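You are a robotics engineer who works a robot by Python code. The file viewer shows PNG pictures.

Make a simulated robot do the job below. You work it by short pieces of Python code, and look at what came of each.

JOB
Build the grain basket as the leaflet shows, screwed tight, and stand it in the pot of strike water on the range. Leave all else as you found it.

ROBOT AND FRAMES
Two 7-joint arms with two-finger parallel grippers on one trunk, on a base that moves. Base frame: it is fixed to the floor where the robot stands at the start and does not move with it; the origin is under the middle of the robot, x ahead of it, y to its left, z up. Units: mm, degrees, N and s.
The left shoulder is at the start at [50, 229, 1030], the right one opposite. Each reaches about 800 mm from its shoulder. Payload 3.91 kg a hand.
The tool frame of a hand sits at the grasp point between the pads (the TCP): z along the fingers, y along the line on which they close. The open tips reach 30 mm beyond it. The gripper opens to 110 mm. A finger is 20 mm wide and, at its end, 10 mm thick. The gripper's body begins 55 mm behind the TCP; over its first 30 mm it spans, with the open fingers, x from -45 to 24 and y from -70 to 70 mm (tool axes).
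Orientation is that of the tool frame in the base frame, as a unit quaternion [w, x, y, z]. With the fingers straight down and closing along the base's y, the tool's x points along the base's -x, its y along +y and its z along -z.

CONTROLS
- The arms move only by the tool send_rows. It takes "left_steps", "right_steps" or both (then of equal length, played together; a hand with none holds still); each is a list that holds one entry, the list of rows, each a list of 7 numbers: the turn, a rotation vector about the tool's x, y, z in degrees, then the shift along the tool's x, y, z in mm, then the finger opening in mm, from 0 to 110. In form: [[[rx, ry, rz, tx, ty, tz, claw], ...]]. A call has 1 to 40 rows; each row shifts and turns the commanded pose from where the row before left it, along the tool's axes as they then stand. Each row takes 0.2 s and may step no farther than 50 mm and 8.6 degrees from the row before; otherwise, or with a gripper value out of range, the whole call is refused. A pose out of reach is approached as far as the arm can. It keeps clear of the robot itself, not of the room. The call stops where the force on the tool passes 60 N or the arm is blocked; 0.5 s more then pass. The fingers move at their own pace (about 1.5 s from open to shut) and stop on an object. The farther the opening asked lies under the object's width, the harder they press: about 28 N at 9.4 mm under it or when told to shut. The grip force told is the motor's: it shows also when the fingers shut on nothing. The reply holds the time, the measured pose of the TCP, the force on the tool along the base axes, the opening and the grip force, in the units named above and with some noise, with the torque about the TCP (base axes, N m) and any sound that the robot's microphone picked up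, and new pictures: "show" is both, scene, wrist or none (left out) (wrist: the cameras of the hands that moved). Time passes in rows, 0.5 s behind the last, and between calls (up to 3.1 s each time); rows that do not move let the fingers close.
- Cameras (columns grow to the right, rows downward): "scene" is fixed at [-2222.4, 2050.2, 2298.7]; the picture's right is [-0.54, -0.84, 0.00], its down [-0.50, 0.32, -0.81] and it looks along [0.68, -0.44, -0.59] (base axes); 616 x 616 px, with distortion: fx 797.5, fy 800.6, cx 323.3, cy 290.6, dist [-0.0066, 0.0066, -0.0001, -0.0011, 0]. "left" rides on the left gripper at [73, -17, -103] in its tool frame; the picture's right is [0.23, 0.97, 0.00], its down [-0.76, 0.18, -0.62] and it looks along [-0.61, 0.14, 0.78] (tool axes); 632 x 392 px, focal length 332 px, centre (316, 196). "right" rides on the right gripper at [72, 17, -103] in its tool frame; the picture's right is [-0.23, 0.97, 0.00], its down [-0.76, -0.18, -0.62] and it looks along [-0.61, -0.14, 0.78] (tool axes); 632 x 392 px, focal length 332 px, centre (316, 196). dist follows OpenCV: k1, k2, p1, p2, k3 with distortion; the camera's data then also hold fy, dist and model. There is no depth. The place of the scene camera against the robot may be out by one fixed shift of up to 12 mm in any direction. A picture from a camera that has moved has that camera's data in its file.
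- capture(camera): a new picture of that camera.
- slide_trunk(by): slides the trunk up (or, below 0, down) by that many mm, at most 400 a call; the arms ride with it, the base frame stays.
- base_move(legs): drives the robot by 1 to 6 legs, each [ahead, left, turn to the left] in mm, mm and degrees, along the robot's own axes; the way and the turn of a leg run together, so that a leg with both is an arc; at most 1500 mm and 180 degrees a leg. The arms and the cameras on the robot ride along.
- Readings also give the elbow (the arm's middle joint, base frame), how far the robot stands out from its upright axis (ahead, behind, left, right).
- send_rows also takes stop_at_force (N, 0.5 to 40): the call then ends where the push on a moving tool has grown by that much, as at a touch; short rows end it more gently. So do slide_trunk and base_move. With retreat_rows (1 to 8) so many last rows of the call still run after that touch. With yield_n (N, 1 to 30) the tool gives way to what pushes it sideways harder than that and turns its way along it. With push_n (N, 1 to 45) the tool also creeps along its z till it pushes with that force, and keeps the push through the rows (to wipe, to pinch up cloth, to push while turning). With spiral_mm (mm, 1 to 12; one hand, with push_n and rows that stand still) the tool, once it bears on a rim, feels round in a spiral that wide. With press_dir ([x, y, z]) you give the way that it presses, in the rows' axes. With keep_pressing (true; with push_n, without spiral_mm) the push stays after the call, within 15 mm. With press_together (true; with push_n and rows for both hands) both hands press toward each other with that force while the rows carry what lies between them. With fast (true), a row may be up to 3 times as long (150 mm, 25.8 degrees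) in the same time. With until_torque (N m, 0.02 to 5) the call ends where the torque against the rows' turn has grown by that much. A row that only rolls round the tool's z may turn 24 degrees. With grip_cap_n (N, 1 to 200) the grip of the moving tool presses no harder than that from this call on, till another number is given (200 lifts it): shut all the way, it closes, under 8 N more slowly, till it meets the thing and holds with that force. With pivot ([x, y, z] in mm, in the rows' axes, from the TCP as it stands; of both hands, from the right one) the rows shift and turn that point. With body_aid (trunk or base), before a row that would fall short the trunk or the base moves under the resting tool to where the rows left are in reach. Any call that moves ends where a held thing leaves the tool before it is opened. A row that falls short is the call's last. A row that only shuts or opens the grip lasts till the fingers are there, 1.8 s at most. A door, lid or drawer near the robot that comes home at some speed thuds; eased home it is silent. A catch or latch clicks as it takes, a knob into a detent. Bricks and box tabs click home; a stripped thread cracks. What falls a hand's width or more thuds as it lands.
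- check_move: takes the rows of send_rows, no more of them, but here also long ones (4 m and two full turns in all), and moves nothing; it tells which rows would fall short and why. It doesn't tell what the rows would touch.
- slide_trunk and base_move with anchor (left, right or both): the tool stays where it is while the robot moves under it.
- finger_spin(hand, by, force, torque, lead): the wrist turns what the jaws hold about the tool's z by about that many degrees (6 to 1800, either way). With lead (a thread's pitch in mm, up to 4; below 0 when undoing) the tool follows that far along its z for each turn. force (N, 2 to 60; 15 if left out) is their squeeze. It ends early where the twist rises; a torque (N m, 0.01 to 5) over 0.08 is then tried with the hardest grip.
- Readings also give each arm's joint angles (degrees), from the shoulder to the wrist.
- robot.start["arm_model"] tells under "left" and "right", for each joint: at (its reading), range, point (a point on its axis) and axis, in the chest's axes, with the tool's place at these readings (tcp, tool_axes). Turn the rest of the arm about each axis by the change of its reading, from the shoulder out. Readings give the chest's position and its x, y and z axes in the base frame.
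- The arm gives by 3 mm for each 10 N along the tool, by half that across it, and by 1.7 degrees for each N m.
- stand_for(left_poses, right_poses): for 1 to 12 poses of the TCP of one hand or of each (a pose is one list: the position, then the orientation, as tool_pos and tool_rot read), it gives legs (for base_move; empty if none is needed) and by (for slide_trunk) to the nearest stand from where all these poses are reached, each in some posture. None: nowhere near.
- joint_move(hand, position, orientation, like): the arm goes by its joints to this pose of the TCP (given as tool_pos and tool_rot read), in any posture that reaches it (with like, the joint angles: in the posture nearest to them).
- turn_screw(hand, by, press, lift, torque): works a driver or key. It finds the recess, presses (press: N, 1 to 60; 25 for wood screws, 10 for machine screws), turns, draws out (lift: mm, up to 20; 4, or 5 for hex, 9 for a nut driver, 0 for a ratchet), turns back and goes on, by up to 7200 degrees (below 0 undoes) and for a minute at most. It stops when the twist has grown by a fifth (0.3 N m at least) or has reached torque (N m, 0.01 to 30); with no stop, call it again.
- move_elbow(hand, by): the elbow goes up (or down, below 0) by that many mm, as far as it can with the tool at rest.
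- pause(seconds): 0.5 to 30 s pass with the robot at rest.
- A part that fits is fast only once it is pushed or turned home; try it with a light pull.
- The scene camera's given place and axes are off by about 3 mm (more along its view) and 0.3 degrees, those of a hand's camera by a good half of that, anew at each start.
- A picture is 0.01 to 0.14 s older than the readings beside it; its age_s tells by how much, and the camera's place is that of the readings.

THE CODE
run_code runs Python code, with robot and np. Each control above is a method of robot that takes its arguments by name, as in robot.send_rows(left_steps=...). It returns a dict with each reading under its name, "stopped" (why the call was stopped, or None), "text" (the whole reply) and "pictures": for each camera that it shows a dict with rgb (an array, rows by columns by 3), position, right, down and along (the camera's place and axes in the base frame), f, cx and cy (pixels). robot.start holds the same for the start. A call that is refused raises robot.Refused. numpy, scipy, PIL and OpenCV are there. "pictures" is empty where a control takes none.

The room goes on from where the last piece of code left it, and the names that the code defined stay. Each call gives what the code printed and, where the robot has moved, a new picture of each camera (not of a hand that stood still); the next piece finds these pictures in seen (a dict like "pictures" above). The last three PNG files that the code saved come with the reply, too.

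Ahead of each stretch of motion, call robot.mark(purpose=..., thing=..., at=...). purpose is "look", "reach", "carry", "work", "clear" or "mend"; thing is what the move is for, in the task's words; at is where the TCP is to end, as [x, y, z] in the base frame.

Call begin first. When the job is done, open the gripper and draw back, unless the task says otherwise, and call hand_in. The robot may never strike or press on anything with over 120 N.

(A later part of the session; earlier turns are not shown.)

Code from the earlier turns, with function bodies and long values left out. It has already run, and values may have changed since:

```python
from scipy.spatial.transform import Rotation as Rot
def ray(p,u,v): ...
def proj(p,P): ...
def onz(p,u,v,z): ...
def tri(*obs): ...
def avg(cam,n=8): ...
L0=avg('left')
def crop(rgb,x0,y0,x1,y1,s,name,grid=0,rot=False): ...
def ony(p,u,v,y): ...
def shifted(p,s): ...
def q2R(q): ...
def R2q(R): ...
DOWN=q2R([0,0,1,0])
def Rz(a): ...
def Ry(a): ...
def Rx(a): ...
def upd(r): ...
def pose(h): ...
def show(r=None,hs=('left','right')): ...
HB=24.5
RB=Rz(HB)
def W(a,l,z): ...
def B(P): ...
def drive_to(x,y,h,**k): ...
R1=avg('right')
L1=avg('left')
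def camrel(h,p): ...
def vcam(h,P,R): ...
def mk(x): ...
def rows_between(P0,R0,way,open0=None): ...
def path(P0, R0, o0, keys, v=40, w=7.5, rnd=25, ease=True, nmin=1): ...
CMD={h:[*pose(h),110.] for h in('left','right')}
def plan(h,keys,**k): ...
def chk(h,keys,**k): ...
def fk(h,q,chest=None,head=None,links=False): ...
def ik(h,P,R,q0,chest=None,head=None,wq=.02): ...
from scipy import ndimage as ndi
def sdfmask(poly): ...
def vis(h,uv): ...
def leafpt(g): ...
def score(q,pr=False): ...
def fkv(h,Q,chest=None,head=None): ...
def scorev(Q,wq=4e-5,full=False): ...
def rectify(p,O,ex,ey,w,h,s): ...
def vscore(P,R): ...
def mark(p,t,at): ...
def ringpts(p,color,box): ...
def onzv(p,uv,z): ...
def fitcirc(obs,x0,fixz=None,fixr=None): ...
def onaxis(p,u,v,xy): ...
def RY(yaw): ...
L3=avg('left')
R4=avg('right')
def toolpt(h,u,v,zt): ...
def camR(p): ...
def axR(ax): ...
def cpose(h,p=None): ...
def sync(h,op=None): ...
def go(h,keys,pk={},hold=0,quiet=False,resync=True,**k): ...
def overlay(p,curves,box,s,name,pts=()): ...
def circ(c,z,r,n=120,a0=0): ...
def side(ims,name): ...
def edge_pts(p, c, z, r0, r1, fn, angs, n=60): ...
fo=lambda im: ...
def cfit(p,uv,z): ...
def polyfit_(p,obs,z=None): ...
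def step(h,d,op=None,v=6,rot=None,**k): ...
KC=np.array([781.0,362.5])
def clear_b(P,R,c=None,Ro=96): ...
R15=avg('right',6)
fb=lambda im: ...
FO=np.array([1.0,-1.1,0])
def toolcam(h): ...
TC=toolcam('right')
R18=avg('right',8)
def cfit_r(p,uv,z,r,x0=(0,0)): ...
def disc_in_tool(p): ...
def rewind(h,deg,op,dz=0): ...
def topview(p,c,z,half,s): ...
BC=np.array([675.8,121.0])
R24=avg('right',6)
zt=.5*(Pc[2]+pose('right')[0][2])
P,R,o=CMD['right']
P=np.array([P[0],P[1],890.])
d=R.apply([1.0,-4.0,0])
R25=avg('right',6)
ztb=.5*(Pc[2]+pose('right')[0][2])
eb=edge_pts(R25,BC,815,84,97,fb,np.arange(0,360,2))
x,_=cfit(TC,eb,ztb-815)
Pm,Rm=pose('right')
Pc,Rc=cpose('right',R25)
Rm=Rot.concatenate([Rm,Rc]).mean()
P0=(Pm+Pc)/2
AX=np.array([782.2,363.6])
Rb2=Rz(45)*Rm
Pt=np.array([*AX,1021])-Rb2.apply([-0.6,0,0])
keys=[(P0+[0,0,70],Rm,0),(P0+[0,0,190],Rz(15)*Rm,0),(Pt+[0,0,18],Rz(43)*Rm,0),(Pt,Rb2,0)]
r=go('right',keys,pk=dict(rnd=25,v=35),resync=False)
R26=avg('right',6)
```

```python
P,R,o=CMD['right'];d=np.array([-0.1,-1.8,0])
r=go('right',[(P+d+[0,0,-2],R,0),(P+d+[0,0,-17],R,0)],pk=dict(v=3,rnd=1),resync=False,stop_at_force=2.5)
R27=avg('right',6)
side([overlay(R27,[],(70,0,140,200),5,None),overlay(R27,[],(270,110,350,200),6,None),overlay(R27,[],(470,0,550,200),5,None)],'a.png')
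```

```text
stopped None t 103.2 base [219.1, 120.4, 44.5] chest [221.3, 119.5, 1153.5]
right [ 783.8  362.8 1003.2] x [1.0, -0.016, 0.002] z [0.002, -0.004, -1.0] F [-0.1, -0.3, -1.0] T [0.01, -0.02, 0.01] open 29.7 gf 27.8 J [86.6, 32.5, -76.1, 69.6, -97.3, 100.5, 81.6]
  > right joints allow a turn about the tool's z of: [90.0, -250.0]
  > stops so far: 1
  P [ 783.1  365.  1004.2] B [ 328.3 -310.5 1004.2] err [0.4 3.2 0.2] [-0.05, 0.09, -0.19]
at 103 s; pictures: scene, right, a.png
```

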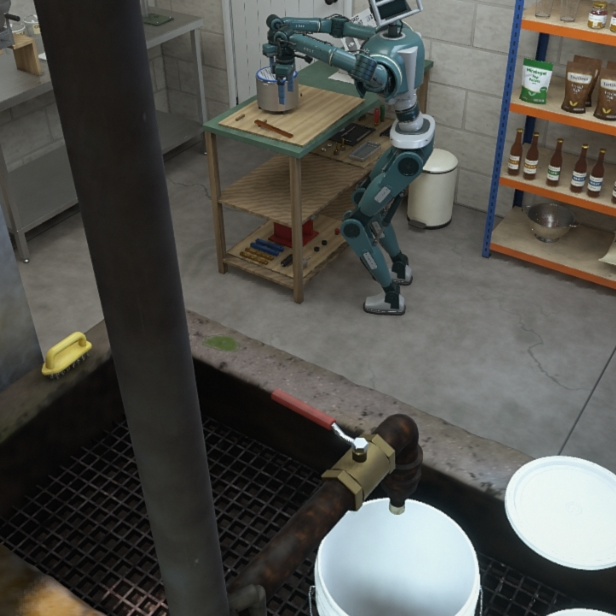

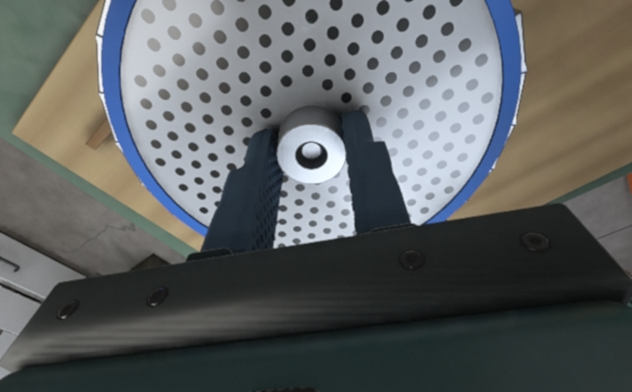

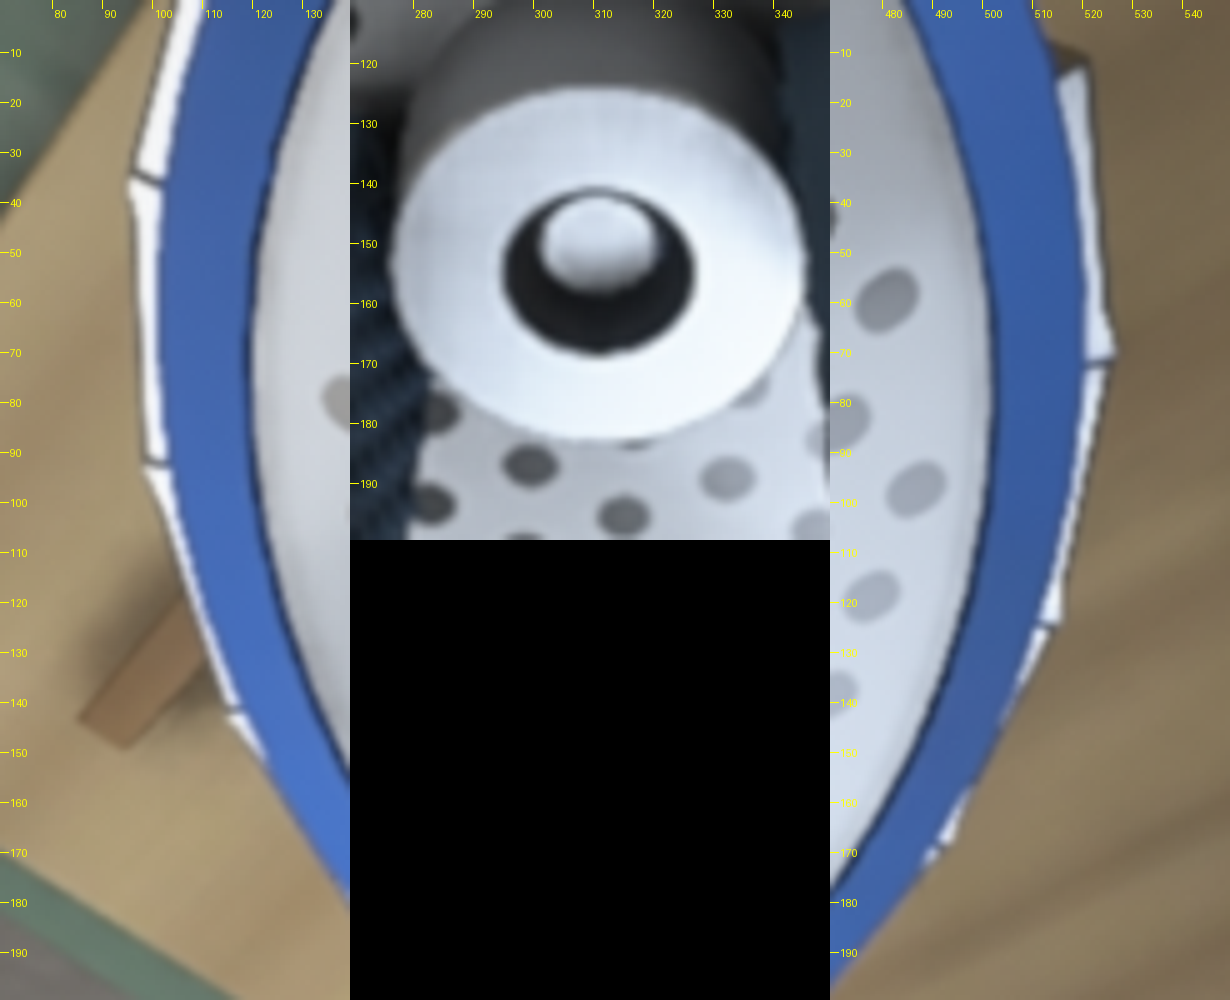

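```python
uv=np.array([(95.3,34.5),(98,92),(114.7,141.5),(521.5,12),(526.7,71.5),(516,125.3),(494,169.5)])
for zt in(40,42,44): print(zt,cfit(TC,uv,zt))
eb=edge_pts(R26,AX,987,84,97,fb,np.arange(0,360,2));print(cfit(TC,eb,34))
print([toolpt('right',310.8,150,z) for z in(24,26,28)],toolpt('right',311,155.2,17.7))
```

```text
40 (array([-1.7, -1.8, 96.2]), 0.10228624631012906)
42 (array([-2.8, -2. , 97.6]), 0.10350942624623372)
44 (array([-3.8, -2.3, 98.9]), 0.10472973749918424)
(array([ 0.6, -1.3, 90.2]), 0.055987182199366714)
[array([-0.3, -1.8, 24. ]), array([-1.5, -2.1, 26. ]), array([-2.6, -2.4, 28. ])] [ 0.8 -1.3 17.7]
at 103 s; pictures: none, as the robot has not moved
```

```python
P,R,o=CMD['right'];d=R.apply([-1.6,-0.4,0])
r=go('right',[(P+d+[0,0,-.5],R,0),(P+d+[0,0,-45],R,0)],pk=dict(v=3,rnd=1),resync=False,stop_at_force=4)
R28=avg('right',6)
side([overlay(R28,[],(40,0,140,200),5,None),overlay(R28,[],(270,110,350,240),6,None)],'a.png')
```

```text
stopped stopped in row 15 (right hand): the force on the tool changed by as much as was asked; the commanded pose now lies on the row's line, as far along as the tool got t 106.7 base [219.1, 120.4, 44.5] chest [221.2, 119.4, 1153.5]
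right [783.3 362.5 971.1] x [1.0, -0.016, 0.004] z [0.004, -0.004, -1.0] F [-0.5, 0.6, 0.2] T [0.01, -0.02, -0.01] open 29.7 gf 28.0 J [83.4, 32.8, -77.0, 70.3, -98.7, 97.1, 81.7]
  > right joints allow a turn about the tool's z of: [90.0, -250.0]
  > stops so far: 1
  > stopped in row 15 (right hand): the force on the tool changed by as much as was asked; the commanded pose now lies on the row's line, as far along as the tool got
  P [783.8 364.8 970.5] B [ 328.9 -311.   970.5] err [ 2.7  2.6 11.5] [0.07, -0.14, -0.12]
at 107 s; pictures: scene, right, a.png
```

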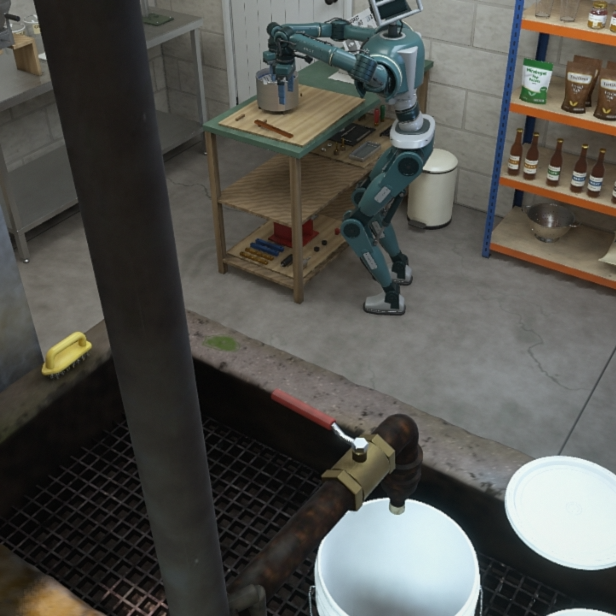

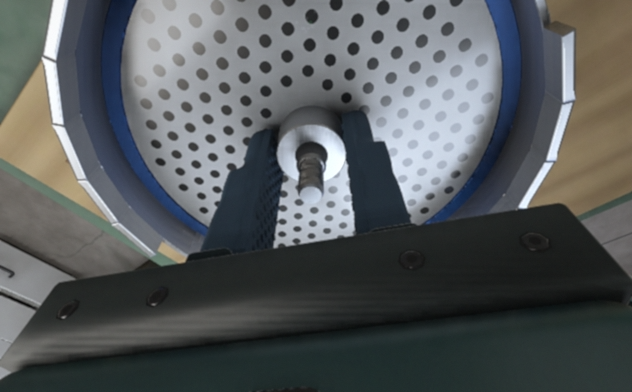

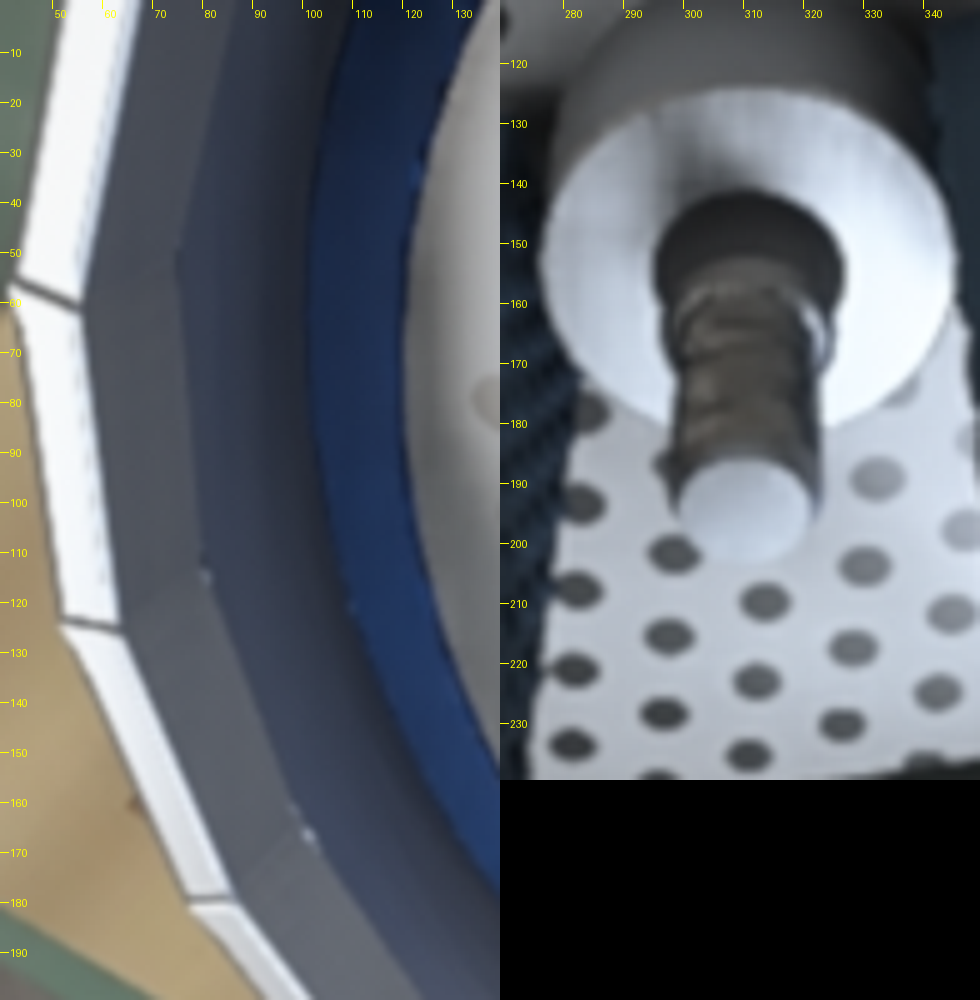

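```python
hubxy=np.array([0.7,-1.3])
hp=np.array([(276.2,153),(345.8,153),(311,123.8),(285,134),(337,134),(281,169),(341,169)])
for zt in(16,17,18,19): print(zt,cfit(TC,hp,zt))
print('hub',onaxis(TC,311,155.2,hubxy),'tip',onaxis(TC,310.2,194.7,hubxy),'step',onaxis(TC,310.8,164,hubxy))
uv=np.array([(41,55.5),(51,123.5),(76.5,180),(575.5,30),(575,101),(557,162)])
for zt in(5,7,9): print(zt,cfit(TC,uv,zt))
# post lengths from the grasp picture
print([onaxis(TC,*a,np.array(b)) for a,b in(((309.5,146.5),(12.6,1.0)),((308.5,212.5),(6.7,-.4)))])
```

```text
16 (array([ 1.5, -1.1, 14.5]), 0.036633624619687666)
17 (array([ 0.9, -1.3, 14.6]), 0.036912538688076424)
18 (array([ 0.3, -1.4, 14.7]), 0.037190707502134046)
19 (array([-0.3, -1.6, 14.9]), 0.03746811277407147)
hub (array([ 0.7, -1.3, 17.8]), 0.0) tip (array([ 0.7, -1.4, -9.1]), 0.1) step (array([ 0.7, -1.4, 11. ]), 0.1)
5 (array([ 0.8, -1. , 94.1]), 0.1522608854811338)
7 (array([-0.5, -1.4, 95.8]), 0.15299435781558657)
9 (array([-1.8, -1.7, 97.6]), 0.1537341305142732)
[(array([12.6,  1.1,  4.2]), 0.1), (array([  6.7,  -0.2, -25.7]), 0.2)]
at 107 s; pictures: none, as the robot has not moved
```

```python
mark('clear','blue screen',[783,363.5,1030])
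r=upd(robot.send_rows(right_steps=[[[0,0,0,0,0,0,46]]]));show(r,('right',))
R29=avg('right',6)
side([overlay(R28,[],(270,100,350,240),6,None),overlay(R29,[],(270,100,350,240),6,None)],'a.png')
# the bar, from earlier pictures
print('hole',tri((R1,535.7,42),(R4,612.5,153),(L0,326.8,224.8),(L1,183.5,77)))
crop(R18['rgb'],530,0,632,135,8,'b.png',10)
crop(L0['rgb'],295,140,355,260,8,'c.png',10)
```

```text
stopped None t 107.2 base [219.1, 120.4, 44.5] chest [221.2, 119.4, 1153.5]
right [783.3 362.5 971. ] x [1.0, -0.016, 0.004] z [0.004, -0.004, -1.0] F [-0.4, 0.0, 0.3] T [0.04, -0.01, 0.0] open 46.5 gf 0.0 J [83.4, 32.9, -77.0, 70.3, -98.7, 97.1, 81.8]
  > right joints allow a turn about the tool's z of: [90.0, -250.0]
  > stops so far: 1
hole (array([567.5, 510.5, 826.7]), [2.3, 1.2, 0.9, 3.1])
at 107 s; pictures: scene, right, a.png, b.png, c.png
```

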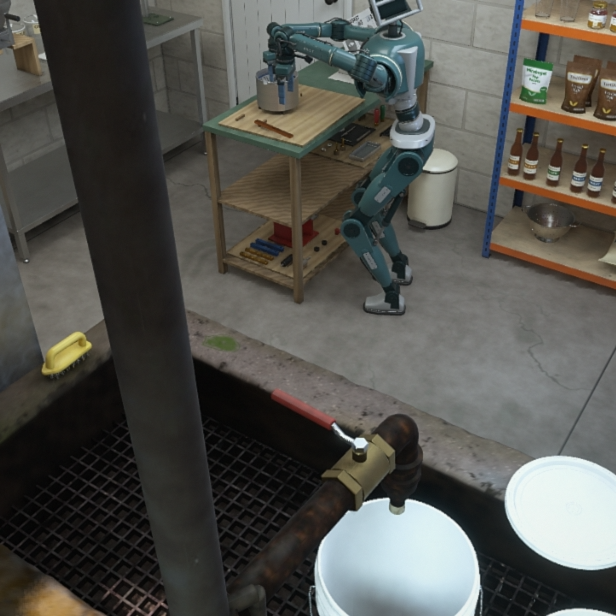

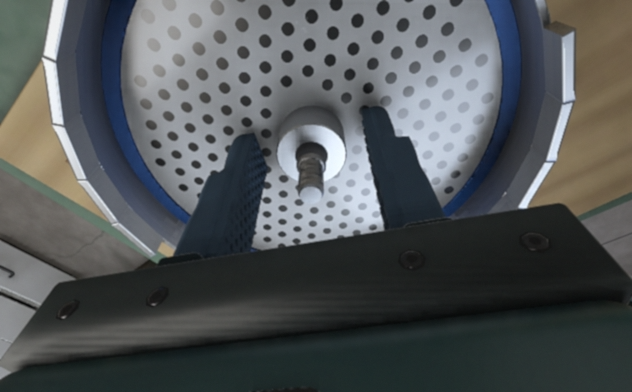

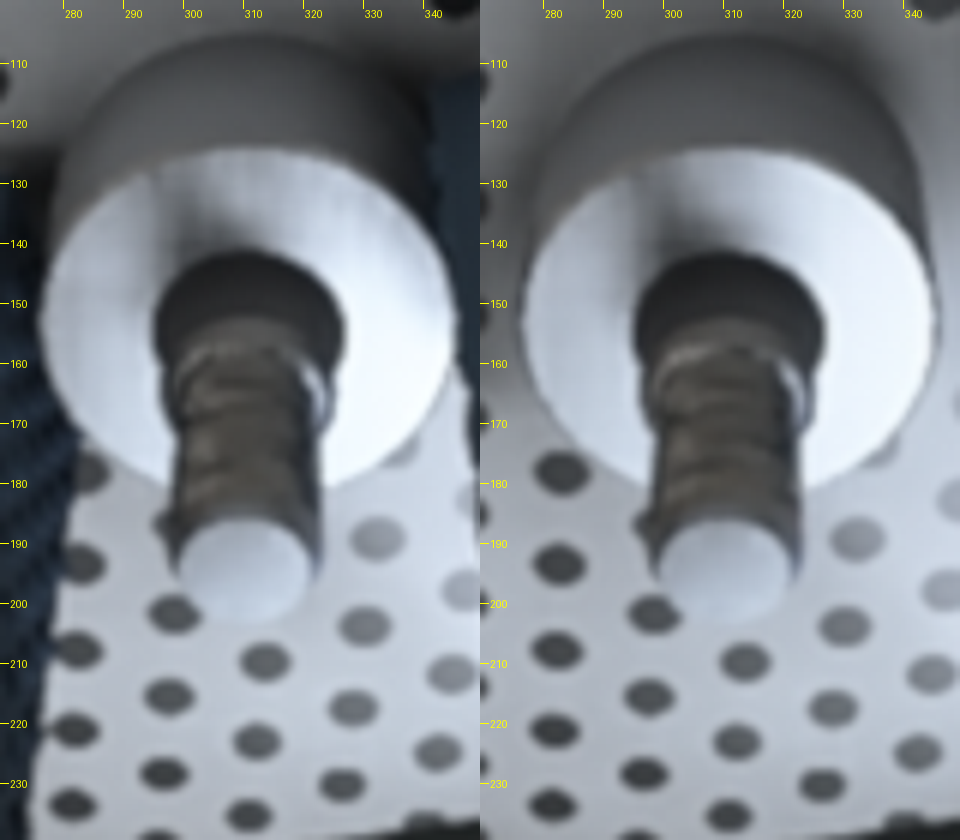

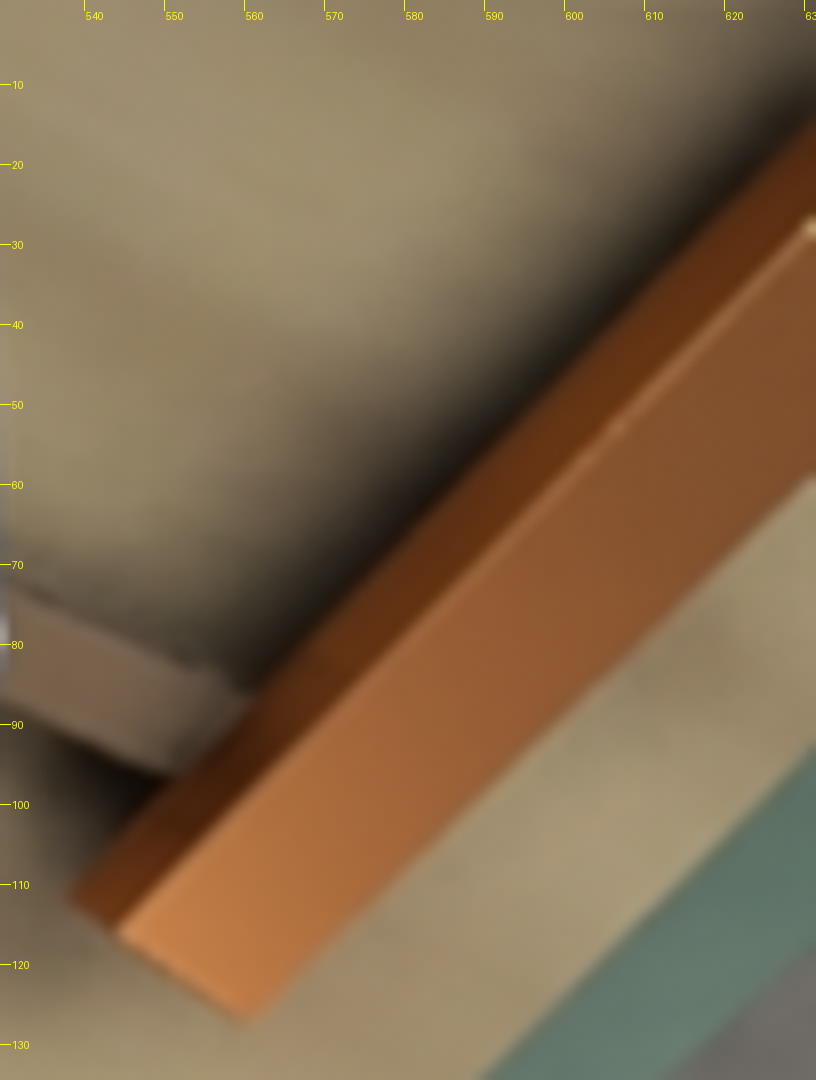

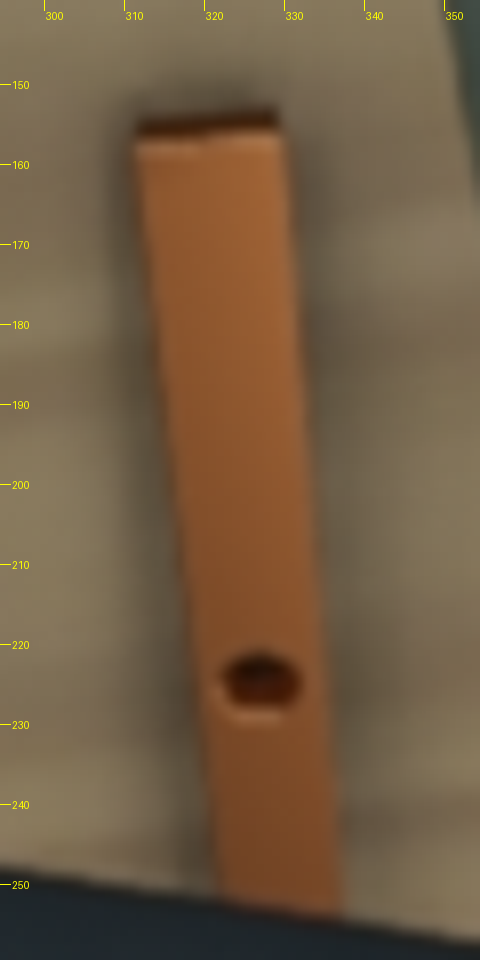

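```python
f1,e1_=tri((R1,512.3,115.3),(R18,544,116));f2,e2_=tri((R1,528.5,113.3),(R18,560.8,127.3));print(f1,e1_,f2,e2_,np.linalg.norm(f1-f2))
crop(L3['rgb'],0,0,50,130,7,'a.png',10)
for z in(820,822,824):
    n1,n2=onz(L0,311.3,157.5,z),onz(L0,329.7,156.3,z);print(z,n1,n2,np.linalg.norm(n1-n2))
print(tri((L0,311.3,157.5),(L3,5,5)),tri((L0,329.7,156.3),(L3,26.5,16.5)))
n=(onz(L0,311.3,157.5,822)+onz(L0,329.7,156.3,822))/2;f=(f1+f2)/2
d=f-n;print(B(n),B(f),np.linalg.norm(d),np.degrees(np.arctan2(d[1],d[0]))-HB,np.degrees(np.arcsin(d[2]/np.linalg.norm(d))),(n+f)/2)
```

```text
[667.6 533.7 829.9] [1.4, 1.4] [660.3 556.1 829.2] [0.8, 0.8] 23.570973353361467
820 [474.4 467.4 820. ] [467.9 487.8 820. ] 21.40384498070718
822 [473.2 467.2 822. ] [466.7 487.4 822. ] 21.27376995803499
824 [472.  466.9 824. ] [465.6 487.1 824. ] 21.14369493536282
(array([483.5, 469.3, 805.5]), [0.3, 0.3]) (array([476.5, 490.5, 803.6]), [1.0, 1.0])
[ 89.9 -78.5 822. ] [294.4 -97.4 829.6] 205.5232690616687 -5.295237856442711 2.1162255603711286 [566.9 511.1 825.8]
at 107 s; pictures: a.png
```

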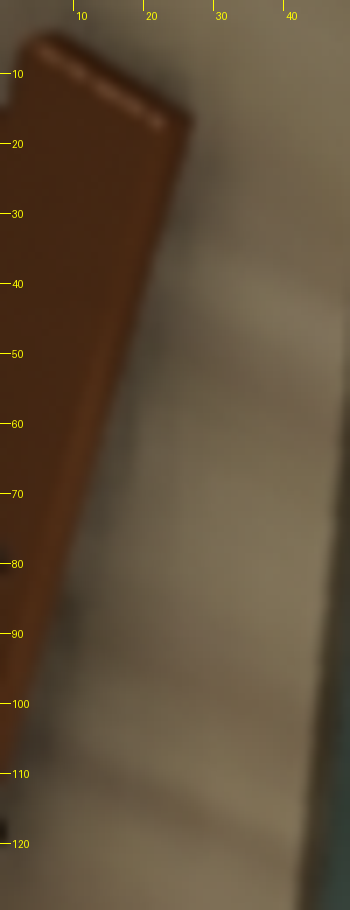

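```python
Pm,Rm=pose('right');Pc,Rc=cpose('right',R29);CMD['right']=[(Pm+Pc)/2,Rot.concatenate([Rm,Rc]).mean(),46]
P0,R0_,_=CMD['right']
HC=np.array([566.9,510.3])
Rbar=RB*Rz(-5.3)*Ry(-2.5)*Rz(-180)*DOWN;print(Rbar.as_matrix().T.round(3).tolist())
Pb=np.array([*HC,846])-Rbar.apply([0,0,40])-Rbar.apply(FO)
mark('reach','cross bar',[*HC,847])
keys=[(P0+[0,0,58],R0_,46),(np.array([*(HC*.8+KC*.2),1025]),RY(-190),46),(Pb+[0,0,50],Rbar,46),(Pb,Rbar,46)]
chk('right',keys,rnd=18)
r=go('right',keys,pk=dict(rnd=18),resync=False)
R30=avg('right',6);crop(R30['rgb'],220,0,400,240,5,'b.png',10)
```

```text
[[0.943, 0.329, 0.044], [0.329, -0.944, 0.0], [0.041, 0.014, -0.999]]
12 every row is in reach
stopped None t 110.2 base [219.1, 120.4, 44.5] chest [221.2, 119.4, 1153.5]
right [563.  506.9 884.9] x [0.942, 0.333, 0.038] z [0.037, 0.01, -0.999] F [-0.2, -0.7, -0.4] T [0.0, 0.02, -0.01] open 46.5 gf 0.1 J [77.8, 1.5, -85.7, 64.3, -104.9, 88.2, 87.6]
  > right joints allow a turn about the tool's z of: [90.0, -260.0]
  > stops so far: 1
  P [562.  509.  885.4] B [186.8 -87.8 885.4] err [-2.6  0.6 -0.5] [-0.12, 0.35, 0.3]
at 110 s; pictures: scene, right, b.png
```

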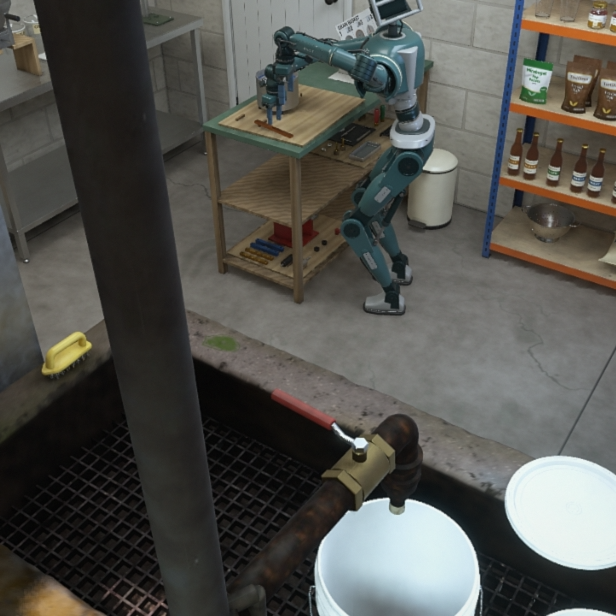

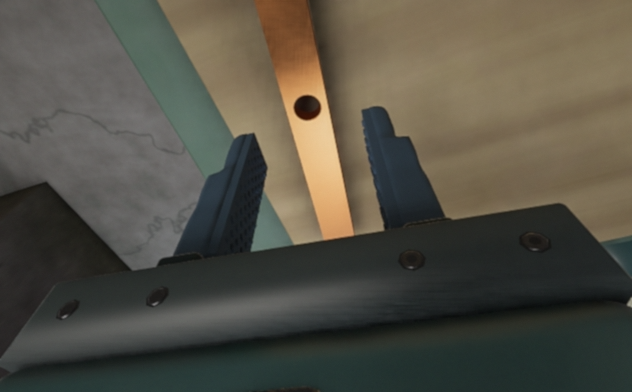

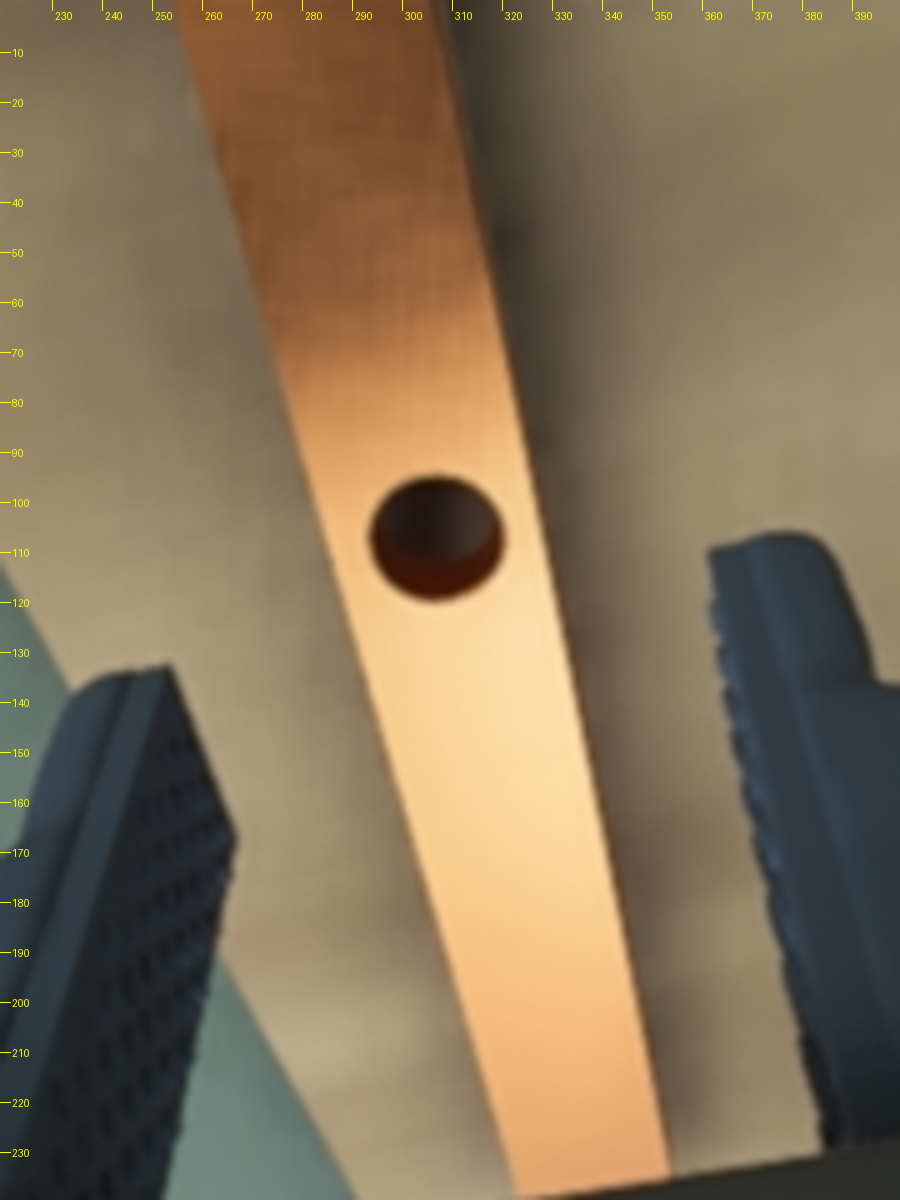

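```python
def line_edges(p,rows,guess,w=7):
    im=p['rgb'].astype(float);f=(im[...,0]-im[...,2])+0.3*im[...,0];out=[]
    for v in rows:
        u0=int(round(guess(v)));s=ndi.gaussian_filter1d(f[v,u0-w:u0+w+1],.8);g_=abs(np.gradient(s));i=np.argmax(g_[1:-1])+1
        k=i+.5*(g_[i-1]-g_[i+1])/(g_[i-1]-2*g_[i]+g_[i+1]);out.append((u0-w+k,v))
    return np.array(out)
def bar_fit(p,gl,gr,rows,zt):
    res=[]
    for gs in(gl,gr):
        e=line_edges(p,rows,gs,4);c=np.polyfit(e[:,1],e[:,0],1);k=abs(np.polyval(c,e[:,1])-e[:,0])<1;c=np.polyfit(e[k,1],e[k,0],1)
        vv=np.array([rows[0],rows[-1]],float);res.append(onzv(TC,np.c_[np.polyval(c,vv),vv],zt))
    out=[]
    for x in(45,0,-60):
        ys=[q[0,1]+(x-q[0,0])*(q[1,1]-q[0,1])/(q[1,0]-q[0,0]) for q in res];out.append((x,round(np.mean(ys),2),round(ys[1]-ys[0],2)))
    return [tuple(map(float,o)) for o in out]
X,e_=tri((R1,535.7,42),(R4,612.5,153),(L0,326.8,224.8),(R30,307,107.3));print(X,e_,tri((R4,612.5,153),(R30,307,107.3)))
Pc,Rc=cpose('right',R30);print(Rc.inv().apply(X-Pc))
for zt in(56,58,60):
    print(zt,toolpt('right',307,107.5,zt),np.linalg.norm(toolpt('right',293.5,107,zt)-toolpt('right',320.7,107,zt)),bar_fit(R30,lambda v:255.5+v*(322-255.5)/235,lambda v:306+v*(353.5-306)/233,list(range(4,228,3)),zt))
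print('far edge of the lower hole rim',[toolpt('right',306.5,111.5,z)[0].round(1) for z in(66,68,70)],toolpt('right',307,120,58))
```

```text
[567.1 511.4 825.5] [2.0, 0.4, 2.2, 2.6] (array([566.9, 513.7, 824.2]), [0.5, 0.5])
[ 3.3 -0.6 60. ]
56 [ 5.7 -2.6 56. ] 13.710852174382099 [(45.0, -2.15, 21.47), (0.0, -2.91, 21.46), (-60.0, -3.91, 21.44)]
58 [ 4.9 -2.9 58. ] 13.88364174179712 [(45.0, -2.39, 21.74), (0.0, -3.15, 21.73), (-60.0, -4.15, 21.72)]
60 [ 4.1 -3.1 60. ] 14.056431309212144 [(45.0, -2.63, 22.01), (0.0, -3.39, 22.0), (-60.0, -4.39, 21.99)]
far edge of the lower hole rim [np.float64(-0.6), np.float64(-1.5), np.float64(-2.3)] [-1.8 -4.5 58. ]
at 110 s; pictures: none, as the robot has not moved
```

```python
P,R,o=CMD['right'];R2_=R*Rz(0.95);d=R.apply([2.7,-1.9,0])
r=go('right',[(P+d+R.apply([0,0,20]),R2_,42),(P+d+R.apply([0,0,37.5]),R2_,34)],pk=dict(v=16,rnd=8),resync=False)
r=upd(robot.send_rows(right_steps=[[[0,0,0,0,0,0,0]]]));CMD['right'][2]=0;show(r,('right',))
R31=avg('right',6);crop(R31['rgb'],220,0,400,240,5,'b.png',10)
```

```text
stopped None t 111.4 base [219.1, 120.4, 44.5] chest [221.2, 119.5, 1153.5]
right [565.7 510.  849.5] x [0.947, 0.318, 0.038] z [0.037, 0.012, -0.999] F [1.0, -0.2, 0.1] T [0.01, -0.02, 0.03] open 33.9 gf 0.1 J [74.6, 0.4, -87.5, 60.5, -106.9, 84.3, 86.6]
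  > right joints allow a turn about the tool's z of: [90.0, -260.0]
  > stops so far: 1
  P [565.5 511.7 850. ] B [191.1 -86.8 850. ] err [-2.6  0.1  1.4] [0.04, 0.17, 0.32]
stopped None t 112.1 base [219.1, 120.5, 44.5] chest [221.2, 119.5, 1153.5]
right [565.5 509.9 849.6] x [0.947, 0.319, 0.039] z [0.036, 0.014, -0.999] F [0.6, 1.0, 0.2] T [0.04, 0.01, -0.01] open 21.7 gf 28.0 J [74.6, 0.5, -87.5, 60.6, -106.9, 84.3, 86.7]
  > right joints allow a turn about the tool's z of: [90.0, -260.0]
  > stops so far: 1
at 112 s; pictures: scene, right, b.png
```

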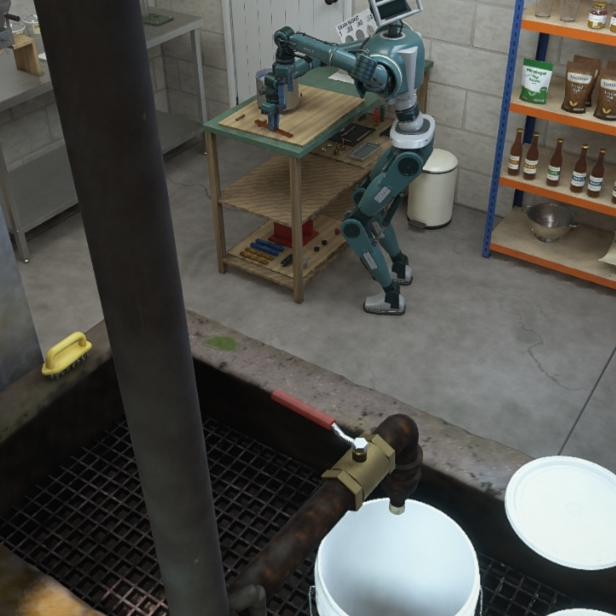

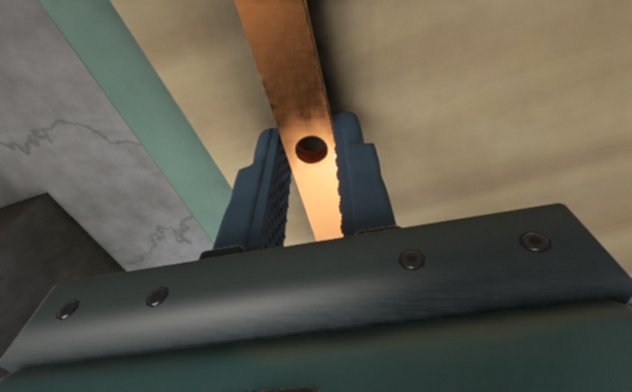

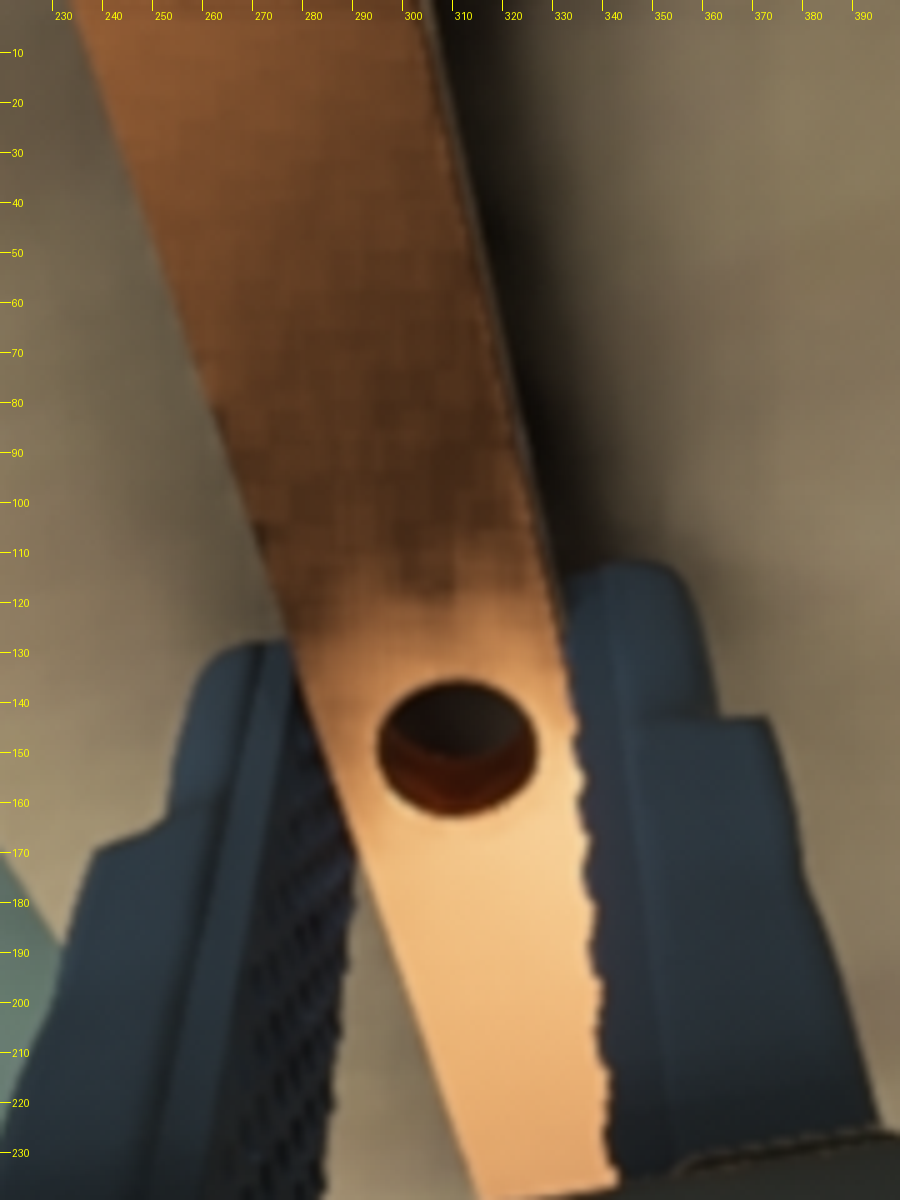

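```python
for zt in(21,23,25): print(zt,toolpt('right',311.2,149.6,zt),np.linalg.norm(toolpt('right',295,149.3,zt)-toolpt('right',327.4,149.3,zt)))
e=line_edges(R31,list(range(4,100,3))+list(range(190,232,3)),lambda v:234.5+v*(315.5-234.5)/238,4);c=np.polyfit(e[:,1],e[:,0],1);k=abs(np.polyval(c,e[:,1])-e[:,0])<1;c=np.polyfit(e[k,1],e[k,0],1)
q=onzv(TC,np.array([[np.polyval(c,0),0],[np.polyval(c,230),230]]),23);print(q,np.degrees(np.arctan2(q[0,1]-q[1,1],q[0,0]-q[1,0])))
def rim_phase(p,uv,zt0):
    uv=np.array(uv,float);x,_=cfit(TC,uv,zt0);zt=(zt0+102.7)*96/x[2]-102.7;x,_=cfit(TC,uv,zt)
    Q=onzv(TC,uv,zt)[:,:2]-x[:2];a=np.degrees(np.arctan2(Q[:,1],Q[:,0]))
    Rc=cpose('right',p)[1];D=Rc.apply(np.c_[Q,np.zeros(len(Q))]);aw=np.degrees(np.arctan2(D[:,1],D[:,0]))-HB
    return x.round(2).tolist(),round(float(zt),1),a.round(2).tolist(),((aw-84.8+7.5)%15-7.5).round(2).tolist()
print(rim_phase(R27,[(95.3,34.5),(98,92),(114.7,141.5),(521.5,12),(526.7,71.5),(516,125.3),(494,169.5)],40))
print(rim_phase(R28,[(41,55.5),(51,123.5),(76.5,180),(575.5,30),(575,101),(557,162)],7))
Pm,Rm=pose('right');Pc,Rc=cpose('right',R31);Rm=Rot.concatenate([Rm,Rc]).mean();P0=(Pm+Pc)/2;CMD['right']=[P0,Rm,0]
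Rn=RY(-87.8);Pt=np.array([782.4,362.6,1020])
mark('carry','cross bar',[782.4,363,987])
keys=[(P0+[0,0,60],Rm,0),(P0+[0,0,190],RY(-165),0),(Pt+[0,0,18],RY(-95),0),(Pt,Rn,0)]
chk('right',keys,rnd=25,v=35)
r=go('right',keys,pk=dict(rnd=25,v=35,w=7),resync=False)
R32=avg('right',6);crop(R32['rgb'],60,0,580,260,3,'b.png',20)
```

```text
21 [ 1.5 -1.1 21. ] 13.89387301807164
23 [ 0.4 -1.4 23. ] 14.118511223699318
25 [-0.8 -1.7 25. ] 14.343149429326987
[[ 61.3 -12.9  23. ]
 [-47.1 -12.5  23. ]] -0.22057440761472574
([-1.58, -1.74, 96.0], 39.7, [-49.32, -64.11, -78.87, 69.98, 84.84, 100.0, 114.98], [-0.93, -1.15, -1.38, -0.24, -0.1, -0.26, -0.23])
([-0.62, -1.4, 96.0], 7.2, [-49.24, -64.13, -79.2, 70.25, 85.15, 100.32], [-0.94, -1.05, -0.98, -0.43, -0.33, -0.5])
17 every row is in reach
stopped None t 116.3 base [219.1, 120.4, 44.5] chest [221.3, 119.5, 1153.5]
right [ 782.   360.5 1020.4] x [-0.445, 0.896, -0.004] z [0.002, -0.004, -1.0] F [-1.7, 1.3, -2.8] T [0.0, 0.02, 0.02] open 21.7 gf 28.1 J [89.8, 33.0, -78.7, 69.8, -94.2, 100.6, -35.5]
  > right joints allow a turn about the tool's z of: [210.0, -130.0]
  > stops so far: 1
  P [ 781.3  362.4 1019.2] B [ 325.6 -312.1 1019.2] err [-1.1 -0.2 -0.8] [-0.24, 0.04, -0.26]
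at 116 s; pictures: scene, right, b.png
```

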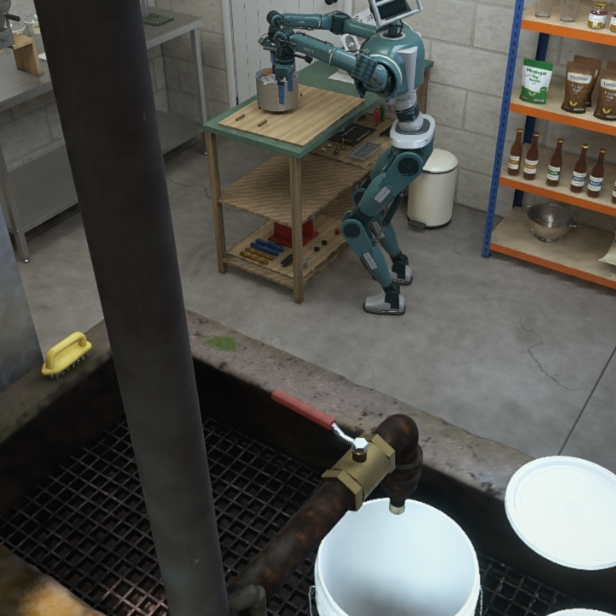

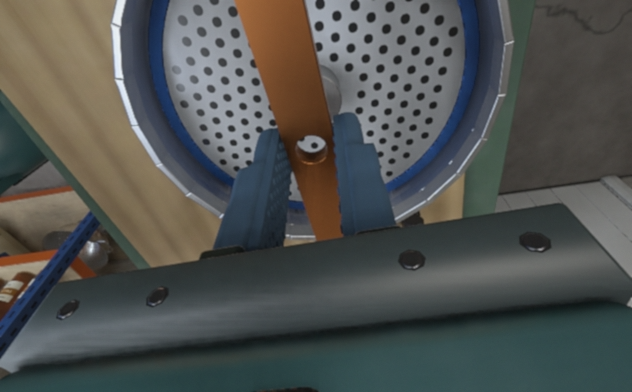

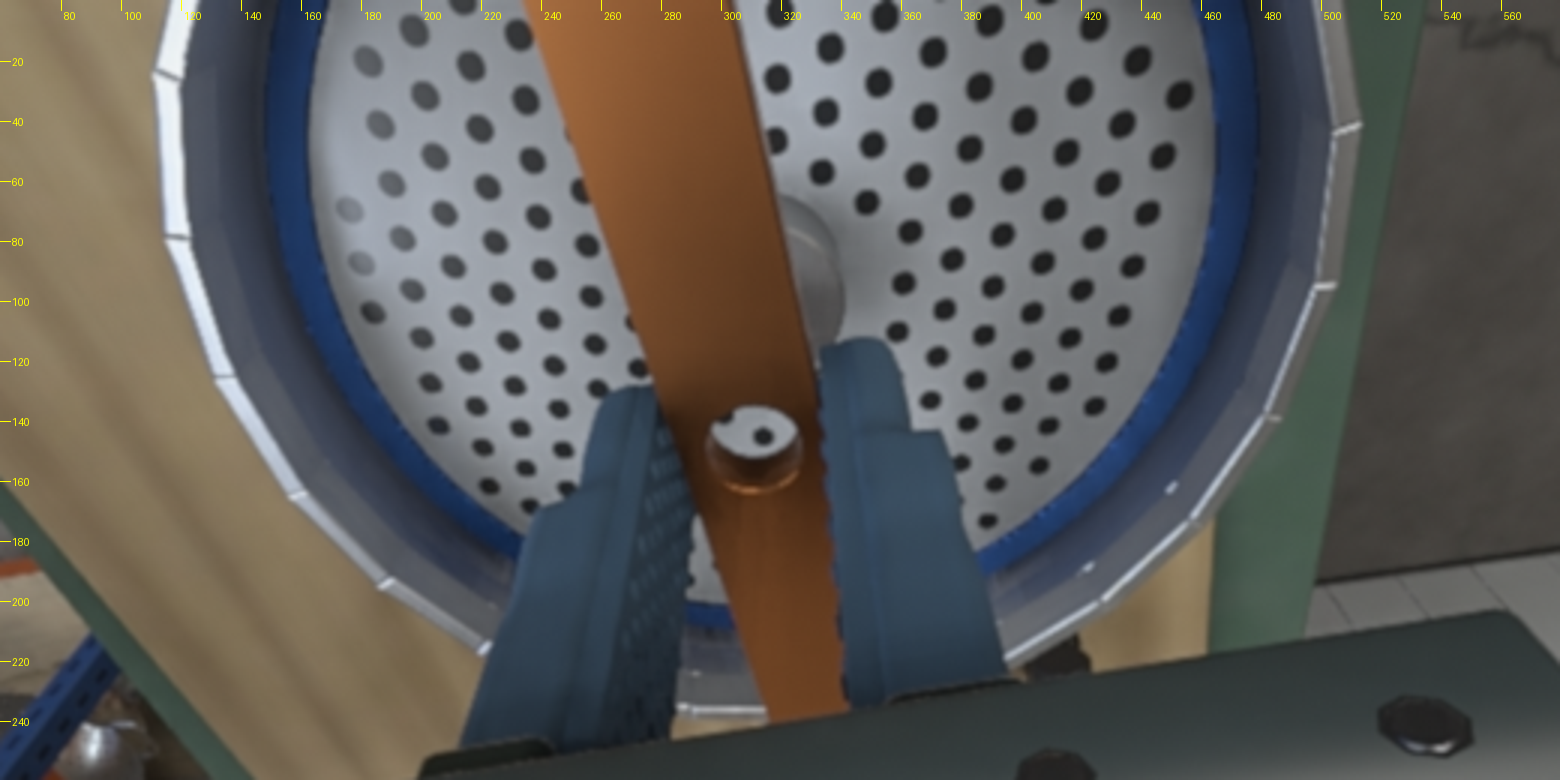

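```python
uv=[(110,23),(113.7,78.5),(131,125.5),(155.3,165),(185.5,195.5),(219,217),(513.7,41.5),(505.3,94.5),(487,139.7),(460,175),(427.5,201.5)]
x,zt,a,aw=rim_phase(R32,uv,56);print(x,zt,a,aw);print([round((v%15)-7.5,2) for v in a])
eb=edge_pts(R32,KC,937,78,88,lambda im:-fb(im),np.arange(0,360,2));print(len(eb),cfit(TC,eb,zt+963.7-937))
eb=edge_pts(R26,AX,987,78,88,lambda im:-fb(im),np.arange(0,360,2));print(len(eb),cfit(TC,eb,34))
crop(R32['rgb'],280,120,345,250,8,'b.png',10)
```

```text
[4.37, -0.33, 96.0] 56.8 [-52.75, -67.82, -82.57, -97.71, -112.76, -127.6, 83.86, 98.79, 113.84, 128.63, 143.72] [-0.11, -0.04, -0.29, -0.15, -0.09, -0.26, -1.72, -1.65, -1.7, -1.49, -1.57]
[-0.25, -0.32, -0.07, -0.21, -0.26, -0.1, 1.36, 1.29, 1.34, 1.13, 1.22]
90 (array([ 3.7,  0.2, 83.4]), 0.058605409082218785)
82 (array([ 0.8, -1.2, 83. ]), 0.04310787666447169)
at 116 s; pictures: b.png
```

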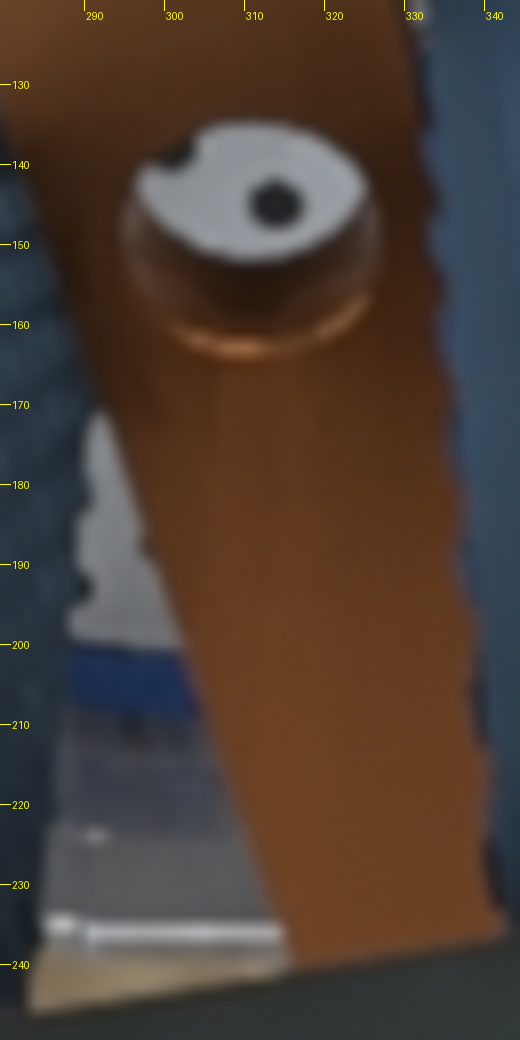

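```python
P,R,o=CMD['right'];d=R.apply([2.3,1.0,0]);R2_=R*Rz(0.72)
r=go('right',[(P+d+[0,0,-2],R2_,0),(P+d+[0,0,-21],R2_,0)],pk=dict(v=3,rnd=1),resync=False,stop_at_force=3)
R33=avg('right',6);crop(R33['rgb'],60,0,580,260,3,'b.png',20);crop(R33['rgb'],280,120,345,250,8,'a.png',10)
```

```text
stopped None t 118.5 base [219.1, 120.4, 44.5] chest [221.4, 119.5, 1153.5]
right [783.4 363.7 998.8] x [-0.436, 0.9, -0.003] z [0.001, -0.003, -1.0] F [0.3, 0.1, -2.4] T [-0.02, 0.02, 0.0] open 21.7 gf 27.8 J [87.8, 32.8, -79.3, 69.8, -95.2, 98.4, -34.9]
  > right joints allow a turn about the tool's z of: [210.0, -130.0]
  > stops so far: 1
  P [781.3 364.8 998.1] B [ 326.6 -310.   998.1] err [-0.9 -0.3 -0.9] [-0.24, -0.03, -0.1]
at 119 s; pictures: scene, right, b.png, a.png
```

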